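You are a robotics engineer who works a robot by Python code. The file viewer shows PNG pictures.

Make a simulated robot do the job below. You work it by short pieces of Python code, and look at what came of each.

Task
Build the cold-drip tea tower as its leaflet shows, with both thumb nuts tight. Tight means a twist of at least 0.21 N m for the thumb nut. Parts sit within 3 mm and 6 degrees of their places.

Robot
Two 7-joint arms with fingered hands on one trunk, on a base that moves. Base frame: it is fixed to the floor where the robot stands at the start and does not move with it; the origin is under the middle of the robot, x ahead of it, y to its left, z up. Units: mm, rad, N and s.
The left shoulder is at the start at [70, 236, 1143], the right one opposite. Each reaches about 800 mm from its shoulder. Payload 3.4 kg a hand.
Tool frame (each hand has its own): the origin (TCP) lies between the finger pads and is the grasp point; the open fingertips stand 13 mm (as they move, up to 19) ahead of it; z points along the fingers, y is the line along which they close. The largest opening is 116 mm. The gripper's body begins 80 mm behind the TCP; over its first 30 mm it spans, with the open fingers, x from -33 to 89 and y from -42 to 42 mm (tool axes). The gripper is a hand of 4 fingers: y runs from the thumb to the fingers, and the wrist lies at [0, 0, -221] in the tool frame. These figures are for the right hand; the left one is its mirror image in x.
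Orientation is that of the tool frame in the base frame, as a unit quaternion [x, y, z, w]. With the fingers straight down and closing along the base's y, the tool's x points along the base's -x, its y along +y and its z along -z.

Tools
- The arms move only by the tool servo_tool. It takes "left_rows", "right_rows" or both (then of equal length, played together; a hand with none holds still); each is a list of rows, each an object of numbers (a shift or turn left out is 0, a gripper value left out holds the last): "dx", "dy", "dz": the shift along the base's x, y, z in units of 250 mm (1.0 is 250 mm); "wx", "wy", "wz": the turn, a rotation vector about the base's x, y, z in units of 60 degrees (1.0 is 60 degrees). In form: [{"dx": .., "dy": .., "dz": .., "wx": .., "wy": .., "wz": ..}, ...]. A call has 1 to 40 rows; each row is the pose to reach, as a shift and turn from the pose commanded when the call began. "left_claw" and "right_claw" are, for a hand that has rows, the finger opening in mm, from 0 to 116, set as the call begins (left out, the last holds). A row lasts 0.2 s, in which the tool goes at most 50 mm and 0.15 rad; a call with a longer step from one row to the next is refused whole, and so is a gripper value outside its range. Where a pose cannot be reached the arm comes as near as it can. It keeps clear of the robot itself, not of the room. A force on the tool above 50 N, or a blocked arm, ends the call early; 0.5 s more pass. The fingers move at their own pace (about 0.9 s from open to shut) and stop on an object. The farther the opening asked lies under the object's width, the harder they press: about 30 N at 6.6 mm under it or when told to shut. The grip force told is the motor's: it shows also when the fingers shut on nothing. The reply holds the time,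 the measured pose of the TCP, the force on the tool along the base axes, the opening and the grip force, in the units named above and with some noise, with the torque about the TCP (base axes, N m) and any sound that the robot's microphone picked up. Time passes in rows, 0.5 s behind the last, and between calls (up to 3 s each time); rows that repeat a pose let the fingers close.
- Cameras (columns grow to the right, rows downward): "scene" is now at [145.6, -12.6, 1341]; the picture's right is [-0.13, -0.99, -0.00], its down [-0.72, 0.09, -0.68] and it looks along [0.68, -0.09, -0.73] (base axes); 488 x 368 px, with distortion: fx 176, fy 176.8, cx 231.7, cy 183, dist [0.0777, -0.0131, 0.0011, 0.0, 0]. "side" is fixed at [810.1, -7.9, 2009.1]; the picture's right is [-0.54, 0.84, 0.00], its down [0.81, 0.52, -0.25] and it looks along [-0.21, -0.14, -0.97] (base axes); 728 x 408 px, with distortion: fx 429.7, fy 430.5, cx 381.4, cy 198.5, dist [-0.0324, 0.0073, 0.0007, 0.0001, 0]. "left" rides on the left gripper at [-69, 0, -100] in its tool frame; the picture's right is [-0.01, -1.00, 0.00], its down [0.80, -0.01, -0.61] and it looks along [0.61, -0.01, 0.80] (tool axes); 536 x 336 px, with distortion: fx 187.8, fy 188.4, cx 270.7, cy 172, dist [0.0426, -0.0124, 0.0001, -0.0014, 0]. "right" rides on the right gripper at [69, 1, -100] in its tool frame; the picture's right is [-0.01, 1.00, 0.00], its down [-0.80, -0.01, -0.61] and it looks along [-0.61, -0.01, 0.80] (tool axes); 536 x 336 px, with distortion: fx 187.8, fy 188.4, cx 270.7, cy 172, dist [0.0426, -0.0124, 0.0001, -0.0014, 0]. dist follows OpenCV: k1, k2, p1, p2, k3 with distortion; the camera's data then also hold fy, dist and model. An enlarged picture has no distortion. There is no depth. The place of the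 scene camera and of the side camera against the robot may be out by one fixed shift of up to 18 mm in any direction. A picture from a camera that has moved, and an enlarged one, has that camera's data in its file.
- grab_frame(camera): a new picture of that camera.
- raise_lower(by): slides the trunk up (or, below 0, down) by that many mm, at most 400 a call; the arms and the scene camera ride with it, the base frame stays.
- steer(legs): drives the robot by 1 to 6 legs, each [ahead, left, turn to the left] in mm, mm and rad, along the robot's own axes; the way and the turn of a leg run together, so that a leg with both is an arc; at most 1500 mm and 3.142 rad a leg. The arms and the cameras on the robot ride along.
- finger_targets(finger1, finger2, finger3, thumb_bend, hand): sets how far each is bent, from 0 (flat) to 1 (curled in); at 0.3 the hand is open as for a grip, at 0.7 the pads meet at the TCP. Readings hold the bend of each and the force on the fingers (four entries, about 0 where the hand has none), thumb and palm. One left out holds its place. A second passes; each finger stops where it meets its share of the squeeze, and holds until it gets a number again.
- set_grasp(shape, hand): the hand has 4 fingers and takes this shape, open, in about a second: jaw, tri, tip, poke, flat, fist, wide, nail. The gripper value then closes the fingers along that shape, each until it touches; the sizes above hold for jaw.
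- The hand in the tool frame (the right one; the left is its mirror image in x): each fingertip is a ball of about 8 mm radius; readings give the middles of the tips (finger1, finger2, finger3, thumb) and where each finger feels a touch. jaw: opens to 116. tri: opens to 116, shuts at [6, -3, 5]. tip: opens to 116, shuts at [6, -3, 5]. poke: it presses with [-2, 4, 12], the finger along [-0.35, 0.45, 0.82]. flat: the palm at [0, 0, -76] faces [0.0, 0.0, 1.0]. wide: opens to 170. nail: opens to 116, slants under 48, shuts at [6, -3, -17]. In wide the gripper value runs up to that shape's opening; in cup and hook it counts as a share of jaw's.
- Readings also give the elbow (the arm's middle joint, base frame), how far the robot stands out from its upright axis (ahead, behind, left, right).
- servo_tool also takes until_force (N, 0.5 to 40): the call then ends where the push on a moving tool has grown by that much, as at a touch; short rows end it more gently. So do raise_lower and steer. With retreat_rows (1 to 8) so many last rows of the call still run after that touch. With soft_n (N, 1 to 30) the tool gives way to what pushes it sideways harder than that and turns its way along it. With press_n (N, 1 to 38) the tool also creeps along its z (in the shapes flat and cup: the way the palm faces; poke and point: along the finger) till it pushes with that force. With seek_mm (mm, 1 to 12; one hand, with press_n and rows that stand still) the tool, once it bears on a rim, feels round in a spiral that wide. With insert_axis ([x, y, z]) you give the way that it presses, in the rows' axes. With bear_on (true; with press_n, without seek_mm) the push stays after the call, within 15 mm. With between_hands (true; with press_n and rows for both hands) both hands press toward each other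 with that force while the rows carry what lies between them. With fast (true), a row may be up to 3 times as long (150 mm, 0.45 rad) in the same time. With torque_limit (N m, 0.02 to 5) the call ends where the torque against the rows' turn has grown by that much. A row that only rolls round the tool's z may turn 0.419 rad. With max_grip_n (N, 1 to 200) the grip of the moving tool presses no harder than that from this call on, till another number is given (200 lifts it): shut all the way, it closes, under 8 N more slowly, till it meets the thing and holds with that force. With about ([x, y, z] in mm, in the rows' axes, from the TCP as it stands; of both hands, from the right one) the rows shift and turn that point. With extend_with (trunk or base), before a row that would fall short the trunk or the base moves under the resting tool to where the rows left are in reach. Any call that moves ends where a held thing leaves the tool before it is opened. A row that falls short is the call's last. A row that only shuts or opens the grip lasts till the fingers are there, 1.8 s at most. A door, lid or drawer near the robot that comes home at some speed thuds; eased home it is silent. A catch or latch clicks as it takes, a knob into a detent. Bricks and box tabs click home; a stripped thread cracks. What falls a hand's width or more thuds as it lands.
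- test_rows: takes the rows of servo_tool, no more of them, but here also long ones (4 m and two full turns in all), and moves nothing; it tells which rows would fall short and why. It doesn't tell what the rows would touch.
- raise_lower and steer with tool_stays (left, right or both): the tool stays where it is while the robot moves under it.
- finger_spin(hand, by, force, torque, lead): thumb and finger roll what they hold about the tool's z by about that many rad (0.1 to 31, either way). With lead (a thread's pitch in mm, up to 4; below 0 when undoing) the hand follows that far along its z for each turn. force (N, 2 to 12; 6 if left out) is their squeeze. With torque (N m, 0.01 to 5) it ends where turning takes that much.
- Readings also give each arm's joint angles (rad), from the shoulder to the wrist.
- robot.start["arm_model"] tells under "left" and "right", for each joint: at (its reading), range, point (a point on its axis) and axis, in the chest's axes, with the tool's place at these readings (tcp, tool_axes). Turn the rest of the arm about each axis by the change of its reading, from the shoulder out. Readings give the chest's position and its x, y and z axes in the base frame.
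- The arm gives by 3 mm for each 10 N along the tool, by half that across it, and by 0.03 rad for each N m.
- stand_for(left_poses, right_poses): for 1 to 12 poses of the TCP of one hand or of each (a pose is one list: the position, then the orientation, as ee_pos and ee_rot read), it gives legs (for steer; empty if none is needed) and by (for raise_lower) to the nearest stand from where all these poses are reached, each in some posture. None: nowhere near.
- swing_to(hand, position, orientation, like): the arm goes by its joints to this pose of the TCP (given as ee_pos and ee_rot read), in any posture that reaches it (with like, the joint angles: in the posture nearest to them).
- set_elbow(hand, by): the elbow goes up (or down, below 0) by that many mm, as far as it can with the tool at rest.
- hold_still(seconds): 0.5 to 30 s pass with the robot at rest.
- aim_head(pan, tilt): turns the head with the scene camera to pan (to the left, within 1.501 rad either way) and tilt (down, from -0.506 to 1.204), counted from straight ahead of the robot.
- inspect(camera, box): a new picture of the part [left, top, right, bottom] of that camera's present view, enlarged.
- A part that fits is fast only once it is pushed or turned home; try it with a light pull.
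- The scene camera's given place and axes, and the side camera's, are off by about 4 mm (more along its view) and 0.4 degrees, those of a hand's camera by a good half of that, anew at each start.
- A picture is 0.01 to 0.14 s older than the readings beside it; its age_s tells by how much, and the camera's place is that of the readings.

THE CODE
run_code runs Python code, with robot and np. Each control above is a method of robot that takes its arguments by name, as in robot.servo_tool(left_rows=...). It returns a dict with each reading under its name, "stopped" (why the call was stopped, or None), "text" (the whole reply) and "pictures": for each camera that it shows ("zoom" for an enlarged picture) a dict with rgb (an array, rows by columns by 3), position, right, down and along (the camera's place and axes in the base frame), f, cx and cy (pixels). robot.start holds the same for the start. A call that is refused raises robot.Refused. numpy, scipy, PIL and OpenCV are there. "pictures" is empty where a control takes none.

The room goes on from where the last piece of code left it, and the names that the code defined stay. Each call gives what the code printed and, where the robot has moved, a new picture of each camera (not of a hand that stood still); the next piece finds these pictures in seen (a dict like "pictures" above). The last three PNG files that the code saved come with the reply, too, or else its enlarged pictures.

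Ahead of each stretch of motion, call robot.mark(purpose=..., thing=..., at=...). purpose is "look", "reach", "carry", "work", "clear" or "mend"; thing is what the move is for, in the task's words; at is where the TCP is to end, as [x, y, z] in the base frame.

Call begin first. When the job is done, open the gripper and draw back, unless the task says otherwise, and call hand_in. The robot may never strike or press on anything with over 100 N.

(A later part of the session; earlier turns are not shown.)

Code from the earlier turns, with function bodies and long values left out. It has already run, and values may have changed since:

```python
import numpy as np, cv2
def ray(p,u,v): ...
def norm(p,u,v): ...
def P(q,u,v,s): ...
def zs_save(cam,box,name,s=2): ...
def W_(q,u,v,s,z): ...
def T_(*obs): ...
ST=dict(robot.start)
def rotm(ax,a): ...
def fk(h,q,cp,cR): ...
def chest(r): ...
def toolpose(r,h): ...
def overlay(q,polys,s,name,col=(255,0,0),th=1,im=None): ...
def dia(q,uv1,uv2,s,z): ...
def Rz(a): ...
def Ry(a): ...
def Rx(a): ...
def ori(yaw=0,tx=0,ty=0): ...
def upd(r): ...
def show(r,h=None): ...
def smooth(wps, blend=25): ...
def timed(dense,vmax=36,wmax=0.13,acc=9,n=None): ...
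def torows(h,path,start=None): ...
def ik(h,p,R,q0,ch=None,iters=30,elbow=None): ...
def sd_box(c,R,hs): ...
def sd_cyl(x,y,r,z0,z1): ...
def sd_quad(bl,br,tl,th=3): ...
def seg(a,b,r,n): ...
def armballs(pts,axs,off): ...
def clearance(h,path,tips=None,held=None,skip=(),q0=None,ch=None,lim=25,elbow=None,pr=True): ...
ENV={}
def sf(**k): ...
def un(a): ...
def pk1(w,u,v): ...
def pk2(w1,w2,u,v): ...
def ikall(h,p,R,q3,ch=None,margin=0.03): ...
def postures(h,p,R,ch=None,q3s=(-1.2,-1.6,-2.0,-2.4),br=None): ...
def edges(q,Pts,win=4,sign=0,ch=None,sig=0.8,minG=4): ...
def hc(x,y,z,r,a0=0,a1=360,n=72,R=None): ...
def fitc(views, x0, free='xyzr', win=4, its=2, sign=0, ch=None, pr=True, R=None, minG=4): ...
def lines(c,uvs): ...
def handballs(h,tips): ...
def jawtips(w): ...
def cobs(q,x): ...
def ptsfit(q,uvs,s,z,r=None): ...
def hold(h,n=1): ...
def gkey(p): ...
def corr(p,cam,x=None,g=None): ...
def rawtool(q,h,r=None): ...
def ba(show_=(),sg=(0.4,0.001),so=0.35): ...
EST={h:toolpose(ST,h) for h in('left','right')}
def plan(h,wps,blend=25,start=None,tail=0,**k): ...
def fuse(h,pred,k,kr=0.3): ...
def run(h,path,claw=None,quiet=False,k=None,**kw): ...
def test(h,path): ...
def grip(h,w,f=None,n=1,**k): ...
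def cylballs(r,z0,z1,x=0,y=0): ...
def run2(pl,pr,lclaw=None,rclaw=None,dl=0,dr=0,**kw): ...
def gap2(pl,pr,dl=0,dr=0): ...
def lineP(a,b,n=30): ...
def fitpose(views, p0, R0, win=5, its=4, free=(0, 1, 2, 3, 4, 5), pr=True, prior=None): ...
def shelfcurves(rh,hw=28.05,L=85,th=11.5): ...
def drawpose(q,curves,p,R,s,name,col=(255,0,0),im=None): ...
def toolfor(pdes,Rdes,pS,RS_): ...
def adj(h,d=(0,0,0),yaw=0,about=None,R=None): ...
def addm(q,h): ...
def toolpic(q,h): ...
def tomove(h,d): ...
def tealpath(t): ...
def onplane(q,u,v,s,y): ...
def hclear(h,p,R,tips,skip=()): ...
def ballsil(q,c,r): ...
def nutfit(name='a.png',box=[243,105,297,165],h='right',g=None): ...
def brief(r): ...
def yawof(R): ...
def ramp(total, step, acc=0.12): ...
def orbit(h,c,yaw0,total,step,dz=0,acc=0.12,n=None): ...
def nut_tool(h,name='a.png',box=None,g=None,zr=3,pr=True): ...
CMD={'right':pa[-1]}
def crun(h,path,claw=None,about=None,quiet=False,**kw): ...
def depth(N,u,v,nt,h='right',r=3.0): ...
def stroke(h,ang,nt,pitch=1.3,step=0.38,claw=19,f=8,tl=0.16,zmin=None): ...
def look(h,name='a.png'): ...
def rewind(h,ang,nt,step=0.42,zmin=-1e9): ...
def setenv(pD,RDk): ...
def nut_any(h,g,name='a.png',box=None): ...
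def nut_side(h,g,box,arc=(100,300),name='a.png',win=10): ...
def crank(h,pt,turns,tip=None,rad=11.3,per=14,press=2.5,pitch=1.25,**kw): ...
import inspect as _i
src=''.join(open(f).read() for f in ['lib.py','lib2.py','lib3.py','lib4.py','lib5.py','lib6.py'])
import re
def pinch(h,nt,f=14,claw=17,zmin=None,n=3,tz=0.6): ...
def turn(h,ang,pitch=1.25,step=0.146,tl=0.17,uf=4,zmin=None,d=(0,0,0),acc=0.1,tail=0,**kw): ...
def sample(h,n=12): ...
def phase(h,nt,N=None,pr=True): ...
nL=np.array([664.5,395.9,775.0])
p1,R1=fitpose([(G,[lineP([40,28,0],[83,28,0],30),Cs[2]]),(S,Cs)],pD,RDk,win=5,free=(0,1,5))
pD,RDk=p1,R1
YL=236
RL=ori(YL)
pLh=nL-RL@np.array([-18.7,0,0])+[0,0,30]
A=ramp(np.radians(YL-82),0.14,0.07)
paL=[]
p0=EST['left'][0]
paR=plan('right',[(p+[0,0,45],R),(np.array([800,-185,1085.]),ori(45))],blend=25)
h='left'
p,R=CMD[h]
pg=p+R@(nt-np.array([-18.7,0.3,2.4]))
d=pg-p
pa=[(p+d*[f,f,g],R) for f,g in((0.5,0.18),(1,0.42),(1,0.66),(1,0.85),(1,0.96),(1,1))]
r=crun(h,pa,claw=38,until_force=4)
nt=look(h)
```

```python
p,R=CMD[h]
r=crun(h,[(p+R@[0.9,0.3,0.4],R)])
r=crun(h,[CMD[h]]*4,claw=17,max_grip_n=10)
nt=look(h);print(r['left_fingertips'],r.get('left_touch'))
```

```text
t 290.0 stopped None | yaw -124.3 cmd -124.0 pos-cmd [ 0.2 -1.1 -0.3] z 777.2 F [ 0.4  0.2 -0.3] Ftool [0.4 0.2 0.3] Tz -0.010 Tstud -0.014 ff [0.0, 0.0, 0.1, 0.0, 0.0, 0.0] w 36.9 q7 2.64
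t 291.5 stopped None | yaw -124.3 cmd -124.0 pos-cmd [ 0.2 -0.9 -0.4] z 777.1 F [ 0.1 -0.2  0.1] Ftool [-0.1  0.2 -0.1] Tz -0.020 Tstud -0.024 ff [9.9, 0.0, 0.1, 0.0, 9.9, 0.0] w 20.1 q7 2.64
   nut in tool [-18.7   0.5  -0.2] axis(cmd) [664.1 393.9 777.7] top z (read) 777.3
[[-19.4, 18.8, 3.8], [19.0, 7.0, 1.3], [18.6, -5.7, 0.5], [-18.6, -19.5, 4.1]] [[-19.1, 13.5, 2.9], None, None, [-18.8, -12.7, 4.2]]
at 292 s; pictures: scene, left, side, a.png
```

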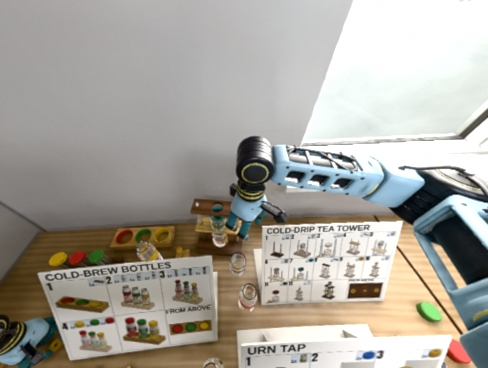

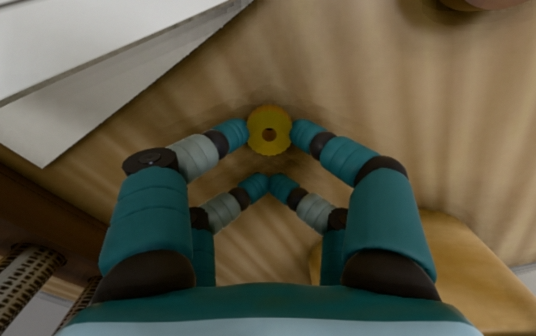

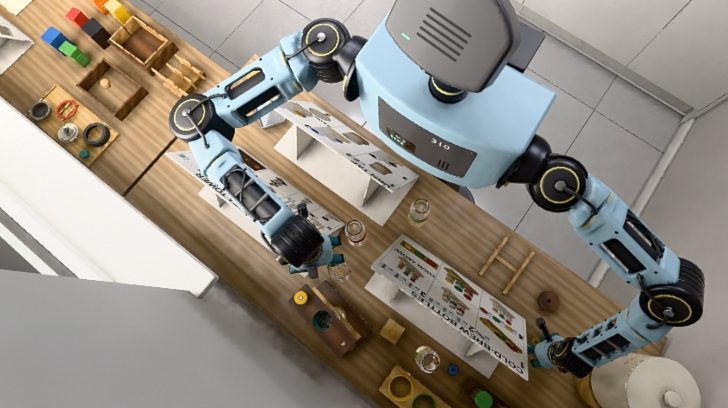

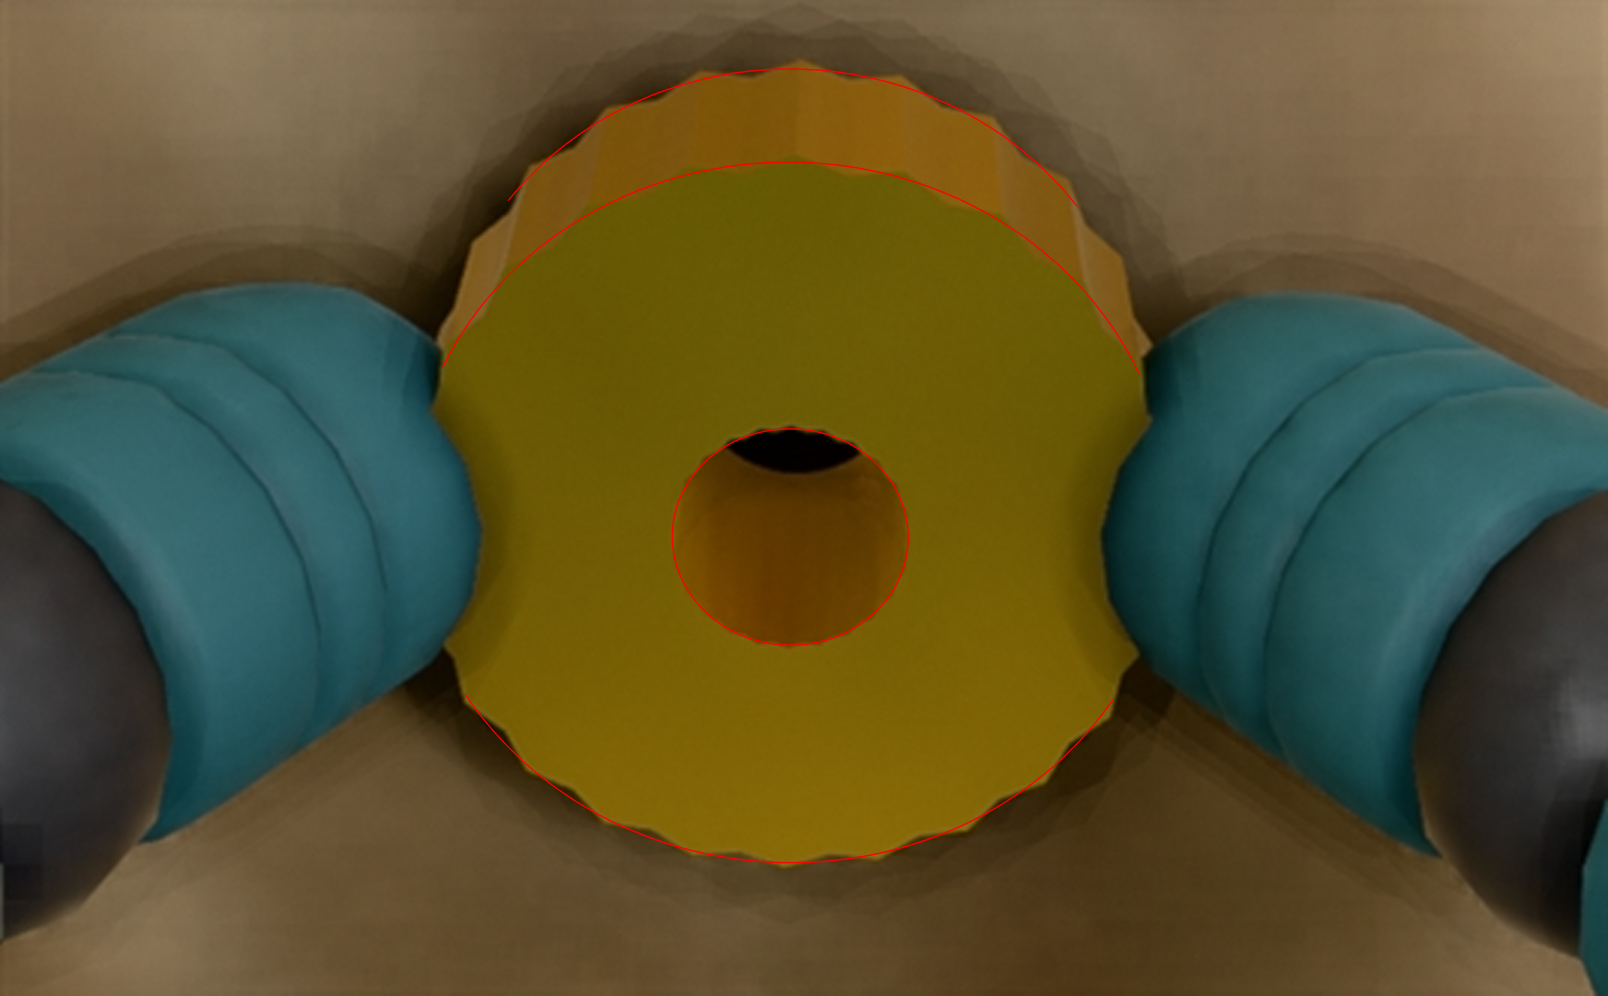

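```python
G=zs_save('side',[290,290,370,365],'a.png',2)
sL=pD+RDk@[68,0,14];print(sL)
c_=[hc(0,0,0,3.0)]
ps,_=fitpose([(G,c_)],[924.3,-43,1042.5],np.eye(3),win=4,free=(0,1));drawpose(G,c_,ps,np.eye(3),2,'a.png')
del ENV['nutL']
p,R=CMD['left'];YS=188;RS=ori(YS)
pH=np.r_[ps[:2],1042.5]-RS@np.array([-32,0,32.])
pa=plan('left',[(p+[0,2,40],R),(p+[-4,10,200],ori(232)),(np.array([672,412,1085.]),ori(222),60),(np.array([880,60,1090.]),ori(190),60),(pH,RS)],vmax=40,acc=9)
Q,_=clearance('left',pa,held=cylballs(14,0,10,-18.7,0.5),lim=30,skip=('table',))
print(np.round(np.array(Q)[:,6],2),np.round(np.array(Q)[:,5],2));print(test('left',pa));gap2(pa,[EST['right']])
orb=[(np.r_[ps[:2],1046]-ori(y)@np.array([-19,0,0]),ori(y)) for y in range(188,-130,-12)]
Q2,_=clearance('left',orb,q0=Q[-1],tips=jawtips(38),skip=('postL',),lim=40);print(np.round(np.array(Q2)[:,6],2));gap2(pa+orb,[EST['right']])
```

```text
[ 924.8  -43.3 1042.5]
pose [924.48, -43.83, 1042.5] rot deg [0.0, 0.0, 0.0] med px 0.21 n 46
rows 25 ik err 0.0 q end [1.49, 0.3, -1.48, 1.2, -1.67, 1.61, 2.61] elbow [ 745.9  181.2 1286.7]
   [(20.9, 'stub', 'wall', 24), (22.0, 'held', 'postL', 24), (22.2, 'fingers', 'postL', 23), (24.1, 'fingers', 'leafB', 3), (24.5, 'palm', 'leafB', 0)]
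[2.6 2.7 2.6 2.6 2.6 2.5 2.5 2.4 2.4 2.4 2.4 2.5 2.6 2.7 2.7 2.8 2.8 2.8 2.8 2.8 2.7 2.7 2.6 2.6 2.6] [0.5 0.6 0.7 0.8 0.9 1.  1.2 1.3 1.4 1.5 1.5 1.5 1.6 1.6 1.6 1.6 1.6 1.6 1.6 1.6 1.6 1.6 1.6 1.6 1.6]
every row is in reach
gap between arms 87 at row 24
rows 27 ik err 0.0 q end [1.51, 0.39, -1.61, 1.35, -1.61, 1.5, -2.77] elbow [ 740.2  205.3 1289.5]
   [(4.2, 'fingers', 'dark', 0), (32.1, 'stub', 'wall', 1)]
[ 2.7  2.5  2.2  2.   1.9  1.6  1.5  1.3  1.1  0.9  0.7  0.5  0.3  0.1 -0.1 -0.3 -0.6 -0.8 -1.  -1.2 -1.4 -1.7 -1.9 -2.1 -2.3 -2.5 -2.8]
gap between arms 53 at row 37
at 292 s; pictures: scene, side, a.png
```

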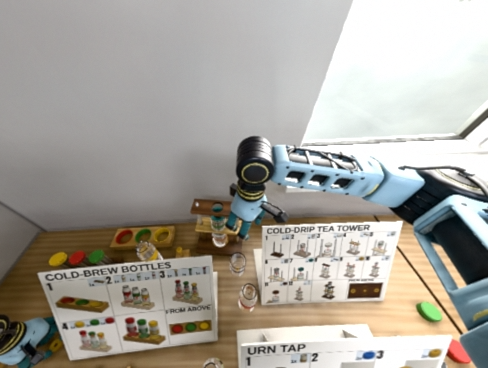

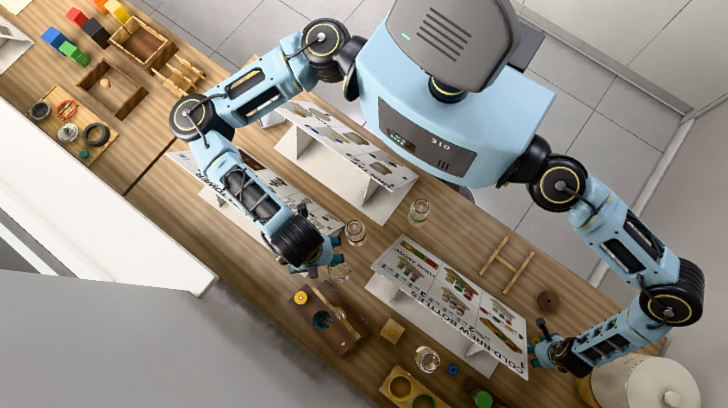

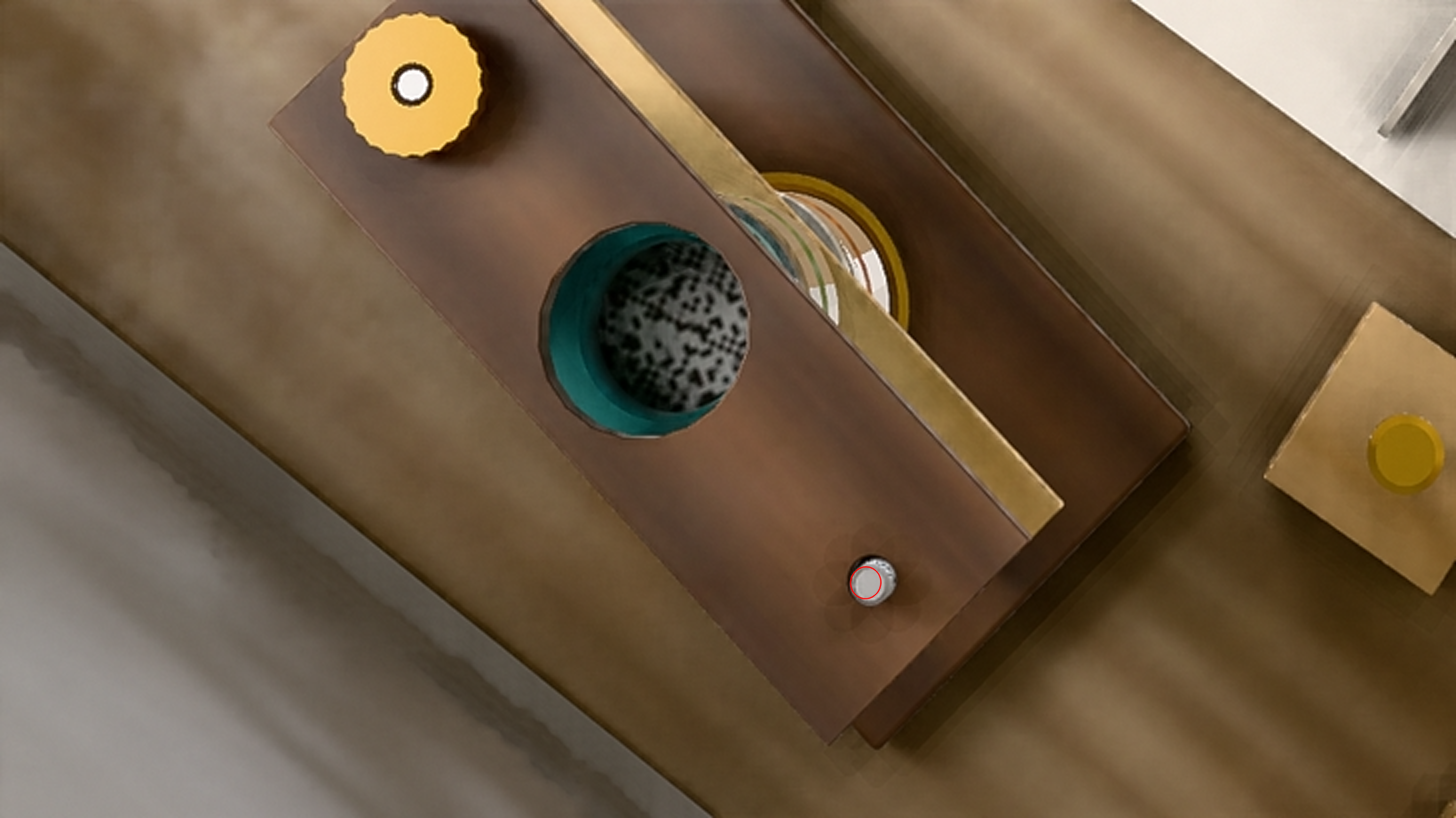

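```python
robot.mark(purpose='carry',thing='second thumb nut',at=pH.round(0).tolist())
r=crun('left',pa+[pa[-1]])
nt=look('left')
N=zs_save('left',[225,65,315,165],'b.png',3);tp=toolpic(N,'left')
pm,Rm=toolpose(ST,'left');st=Rm.T@(np.r_[ps[:2],1042.5]-pm);print('stud expected in tool',st)
overlay(tp,[hc(*st,3.0)],3,'b.png')
S=zs_save('scene',[180,180,240,222],'c.png',2)
```

```text
t 297.8 stopped None | yaw -172.2 cmd -172.0 pos-cmd [1.3 0.2 2.7] z 1077.2 F [-0.5 -0.6 -0.2] Ftool [-0.6  0.5  0.2] Tz 0.000 Tstud -0.010 ff [9.5, 0.0, 0.0, 0.1, 9.4, 0.0] w 20.3 q7 2.62
   nut in tool [-18.1   0.4   0.6] axis(cmd) [ 937.6  -42.4 1073.9] top z (read) 1076.6
stud expected in tool [-33.3   0.2  34.7]
at 298 s; pictures: scene, left, side, a.png, b.png, c.png
```

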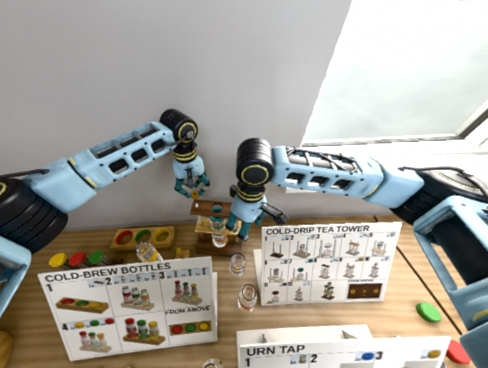

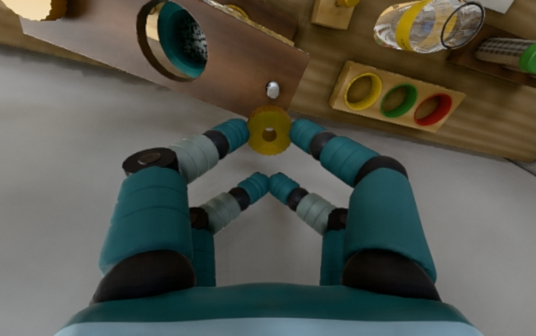

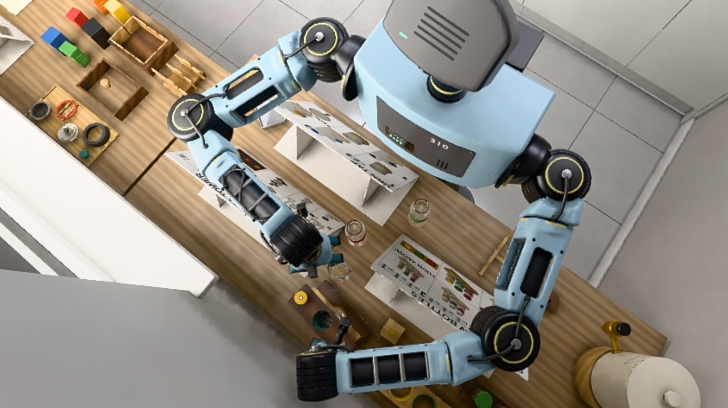

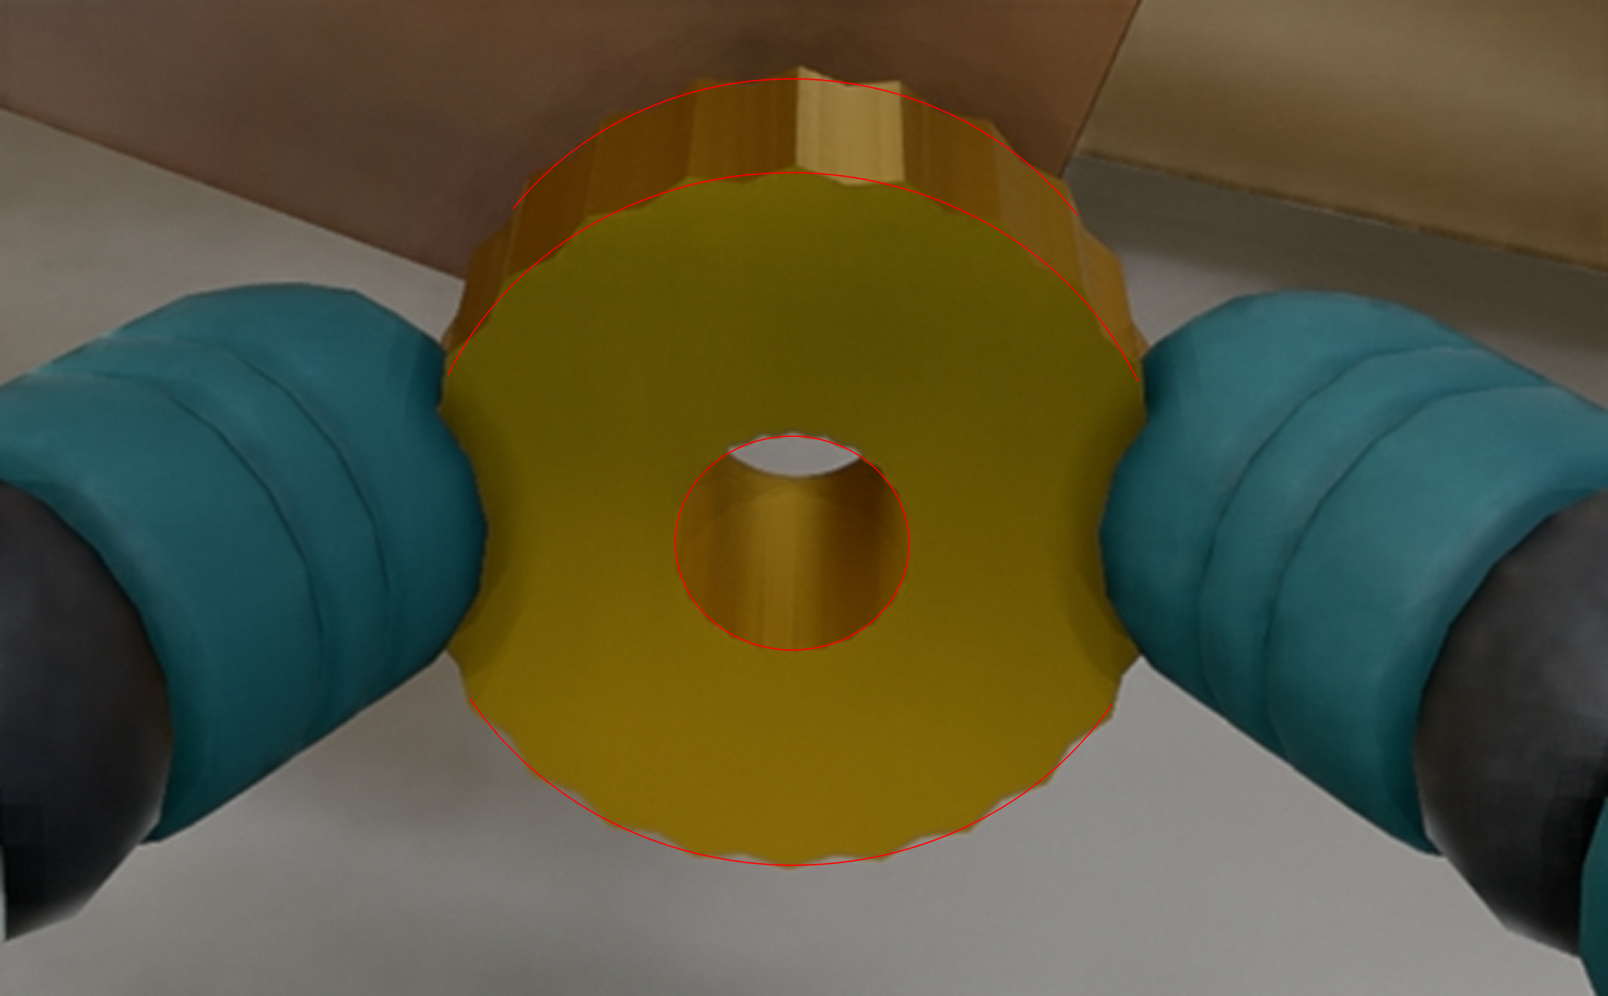

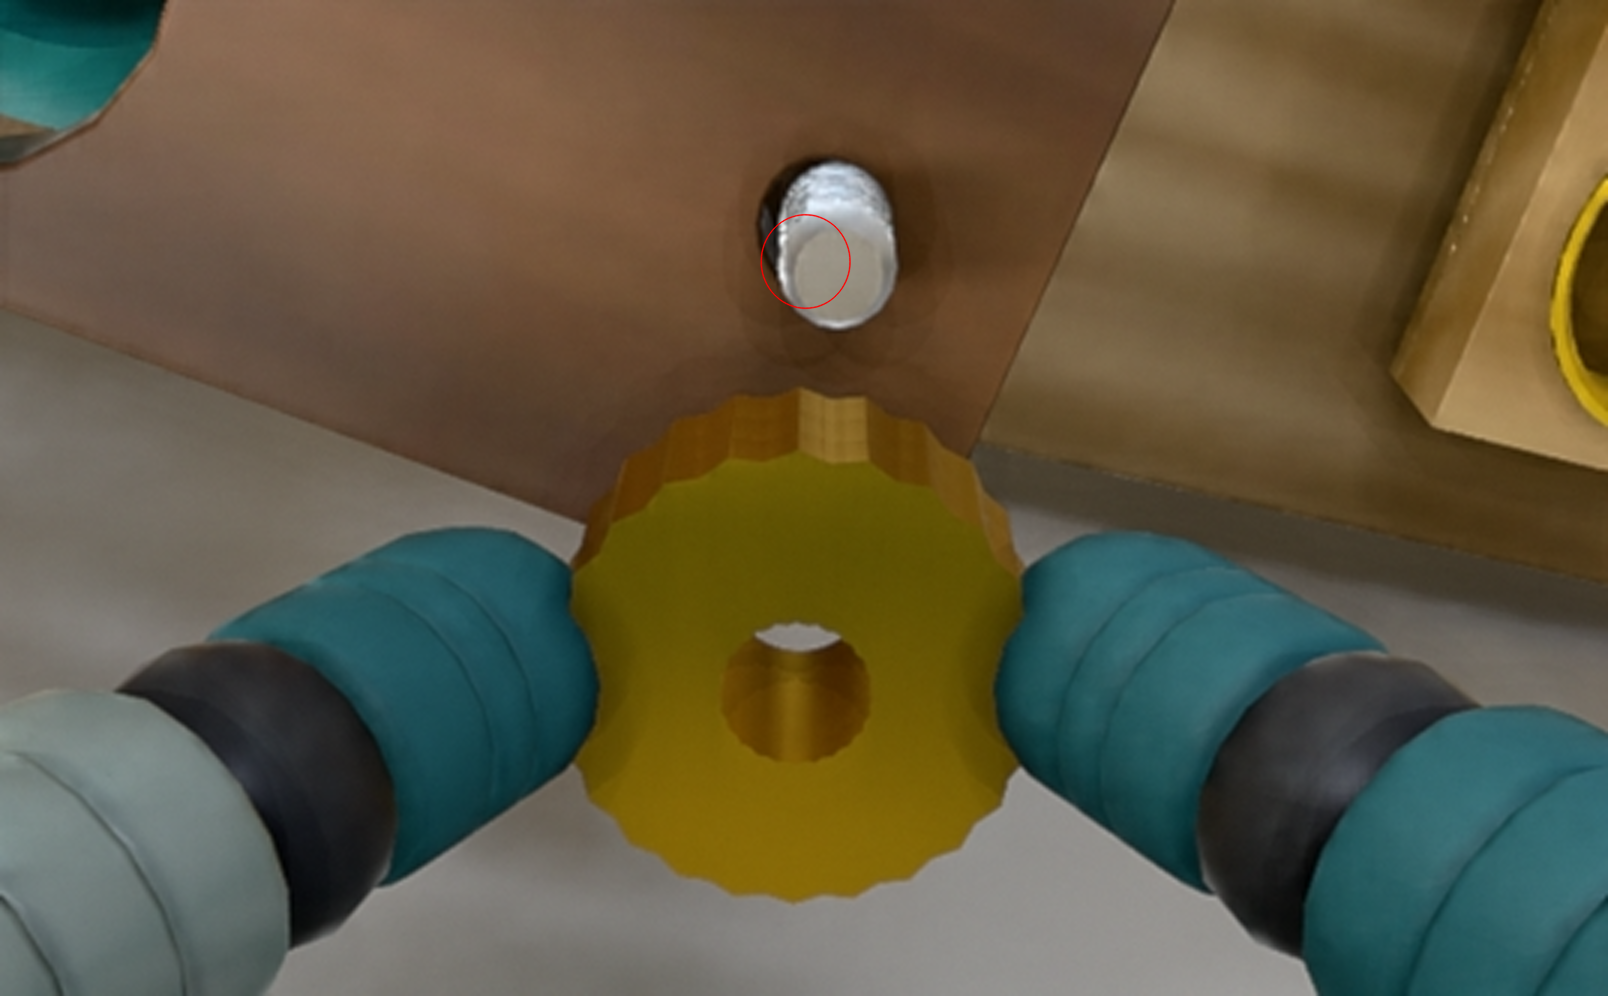

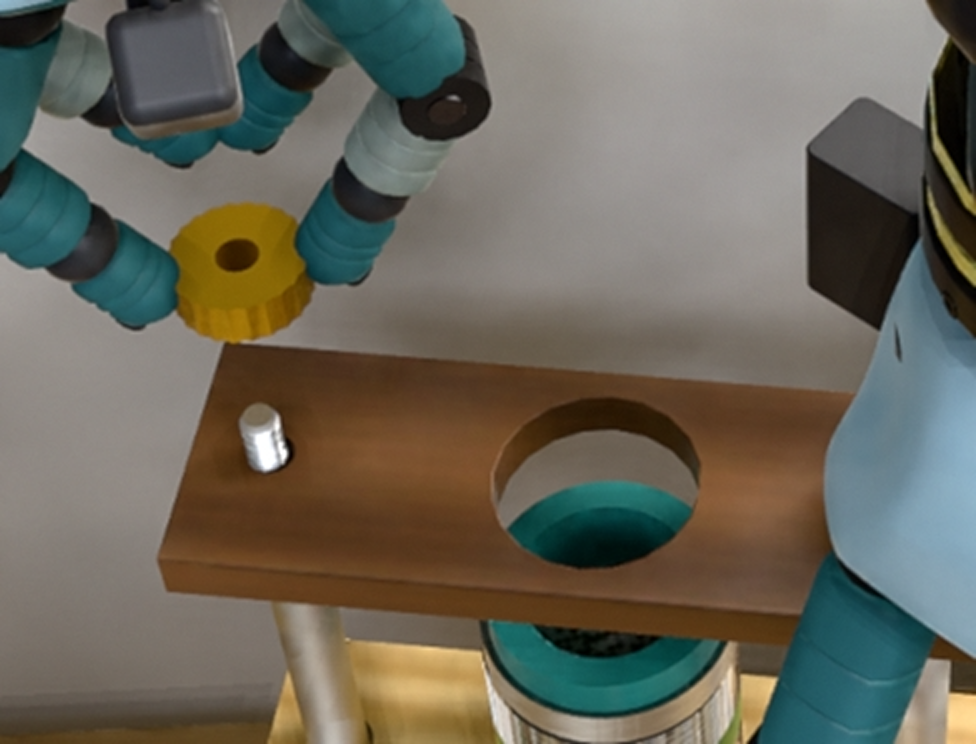

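```python
h='left'
W=zs_save('left',[130,0,330,125],'c.png',3);tw=toolpic(W,h)
Cw=[lineP([-30,28,0],[83,28,0],50),lineP([-20,-28,0],[55,-28,0],50),lineP([85,-24,0],[85,26,0],25),hc(0,0,0,21.3,0,360,60)]
pw,Rw=fitpose([(tw,Cw)],Rm.T@(pD-pm)+[0.8,-2,0],Rm.T@RDk,win=9,free=(0,1,2,5),its=5)
drawpose(tw,Cw,pw,Rw,3,'c.png')
zt=(pw+Rw@[68,0,13.8])[2];print('shelf hole',pw+Rw@[68,0,0],'tip z',zt)
p_,uu,vv=P(tp,837,275,3);o,d=ray(tp,uu,vv);st=o+d*(zt-o[2])/d[2];print(st)
overlay(tp,[hc(*st,3.0),hc(st[0],st[1],st[2]+2.0,4.0),hc(st[0],st[1],st[2]+13.8,4.0)],3,'b.png')
Nn=zs_save(h,[241,100,299,164],'a.png',3);tn=toolpic(Nn,h);a0=180
C=[hc(0,0,0,4.37),hc(0,0,0,14.07,a0-62,a0+62,60),hc(0,0,0,14.07,a0+130,a0+230,60),hc(0,0,-10,14.07,a0-50,a0+50,40),hc(0,0,-10,4.37,-35,35,20)]
pn,Rn=fitpose([(tn,C)],nt,np.diag([1.,-1,-1]),win=3,free=(0,1,2,3,4));drawpose(tn,C,pn,Rn,3,'a.png');nb=pn+Rn@[0,0,-10];print('nut bottom',nb)
```

```text
pose [-57.09, 62.43, 46.77] rot deg [0.0, -0.0, -0.25] med px 0.29 n 145
shelf hole [-32.6  -1.   46.9] tip z 33.09731531504309
[-32.9  -2.   33.1]
pose [-18.07, 0.46, 0.61] rot deg [0.46, 0.0, -0.0] med px 0.43 n 157
nut bottom [-18.1   0.4  10.6]
at 298 s; pictures: c.png, b.png, a.png
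```

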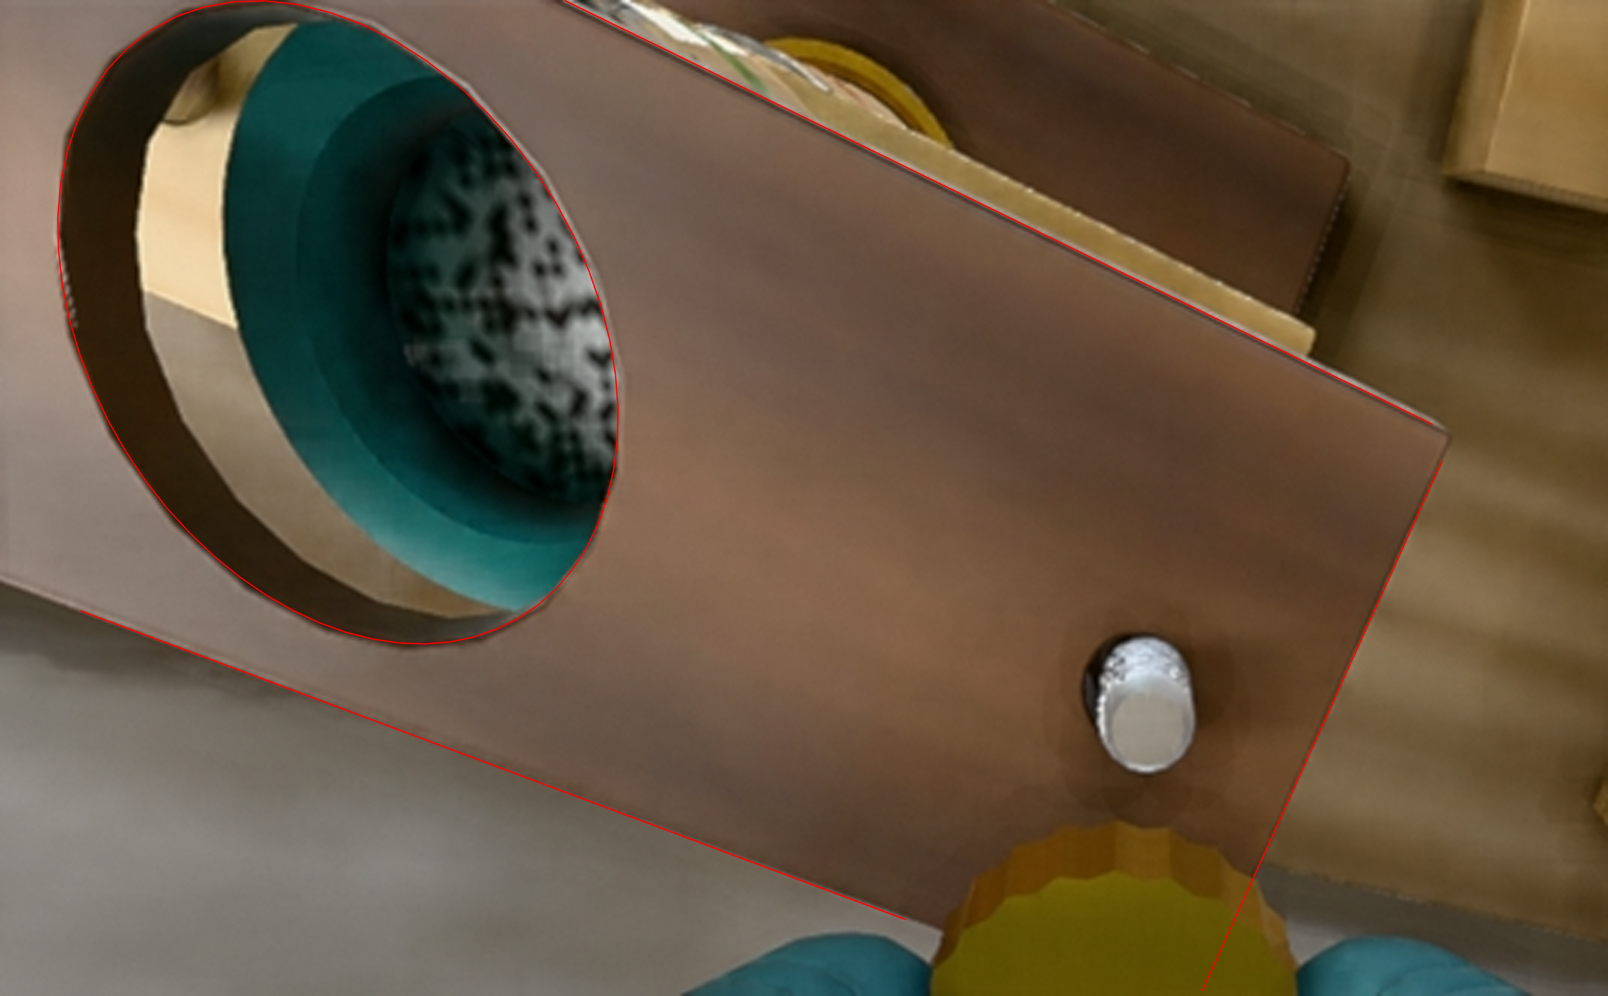

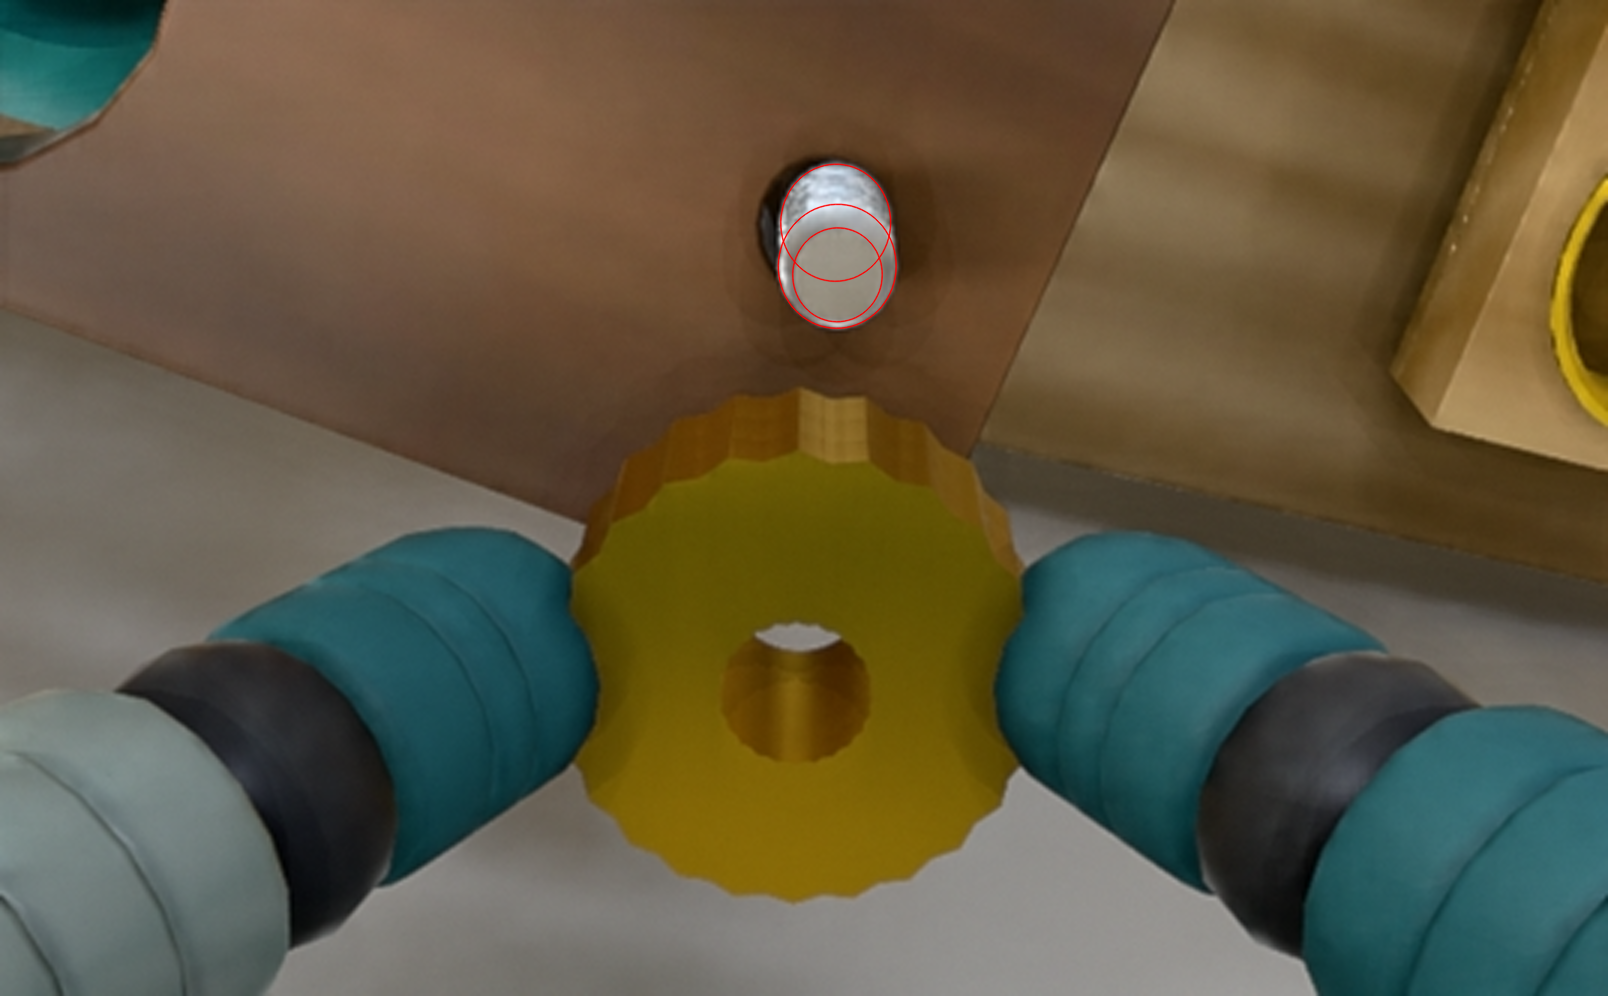

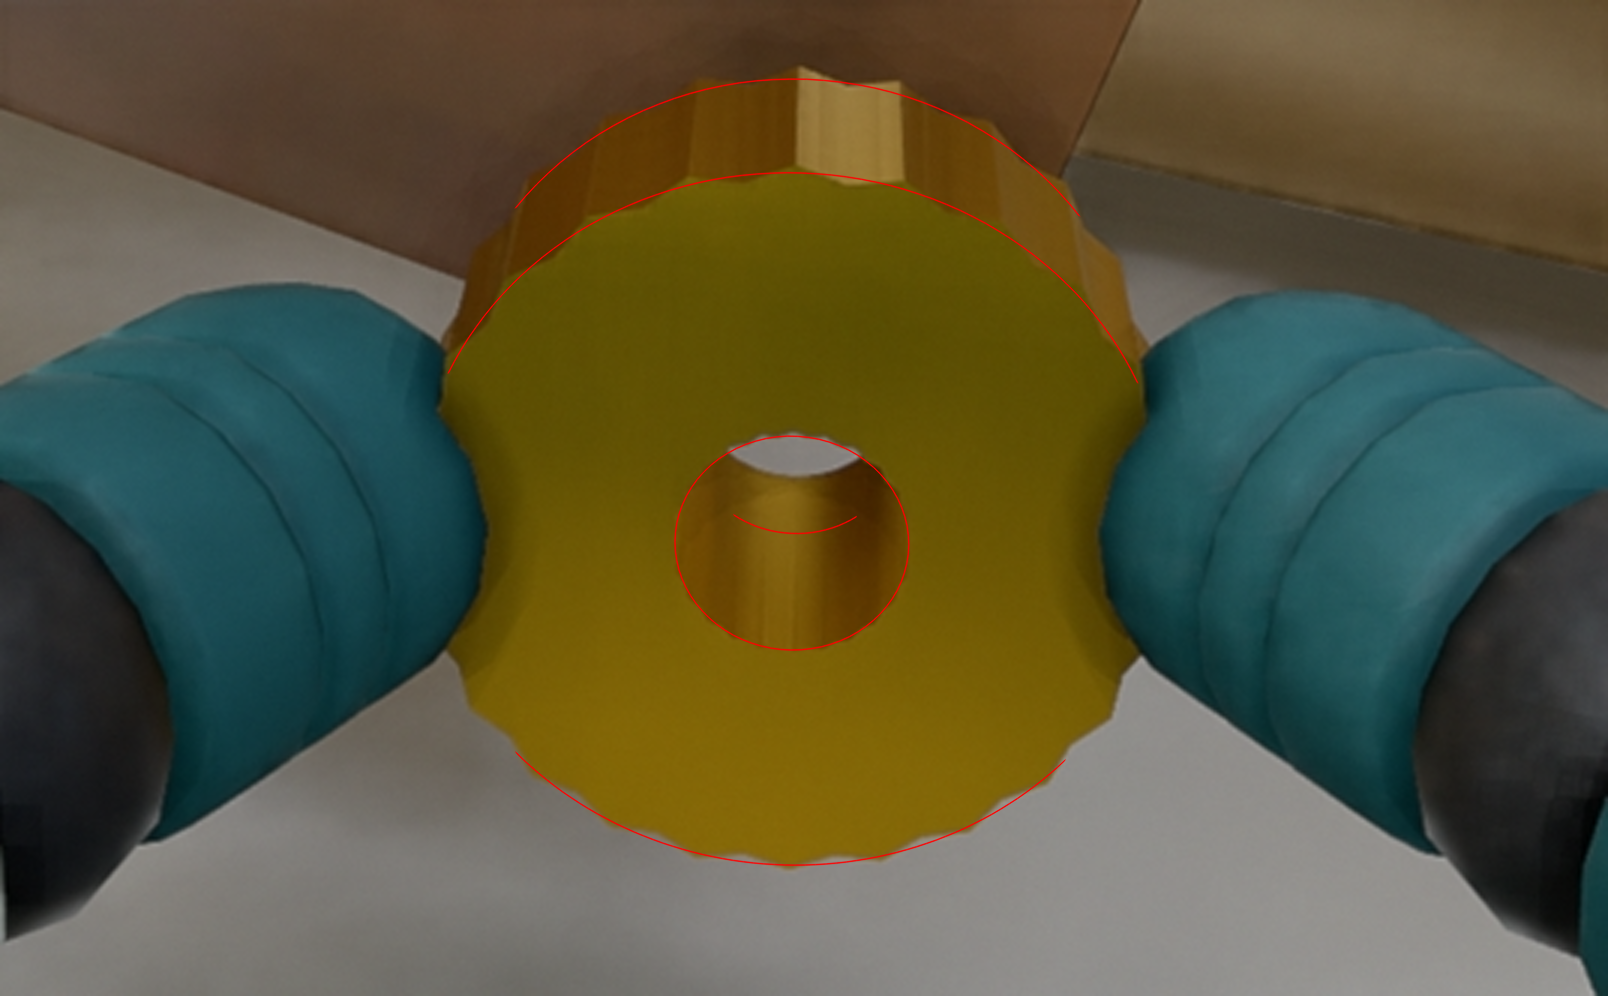

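```python
stS=Rw.T@(st-pw);print('stud in shelf frame',stS)
p,R=CMD[h];nb=pn+Rn@[0,0,-14.5]
d=R@(st-nb)+[0,0,3]
robot.mark(purpose='carry',thing='second thumb nut',at=(p+d).round(0).tolist())
r=crun(h,[(p+d*[f,f,g],R) for f,g in((0.35,0.2),(0.8,0.55),(1,0.88),(1,1),(1,1))])
pw2=pw-R.T@d
W=zs_save('left',[120,5,340,145],'c.png',3);tw=toolpic(W,h)
Cw=[lineP([-30,28,0],[83,28,0],50),lineP([-20,-28,0],[20,-28,0],30),lineP([85,-2,0],[85,26,0],25),hc(0,0,0,21.3,0,360,60)]
pw2,Rw2=fitpose([(tw,Cw)],pw2,Rw,win=6,free=(0,1,2,5),its=5);drawpose(tw,Cw,pw2,Rw2,3,'c.png')
st2=pw2+Rw2@stS;nt=look(h);print('stud',st2,'nut',nt)
S=zs_save('scene',[180,185,220,215],'b.png',2)
```

```text
stud in shelf frame [68.8  0.6 13.8]
t 299.0 stopped None | yaw -172.2 cmd -172.0 pos-cmd [ 0.1  0.2 -0.4] z 1059.1 F [-1.2 -0.1 -0.5] Ftool [-1.2 -0.1  0.5] Tz 0.000 Tstud 0.002 ff [9.5, 0.1, 0.0, 0.1, 9.3, 0.0] w 20.3 q7 2.67
pose [-42.98, 65.89, 30.39] rot deg [0.0, -0.0, -0.08] med px 0.12 n 140
   nut in tool [-18.2   0.4   0.3] axis(cmd) [ 922.5  -42.2 1059.2] top z (read) 1058.9
stud [-18.9   1.5  16.7] nut [-18.2   0.4   0.3]
at 299 s; pictures: scene, left, side, c.png, a.png, b.png
```

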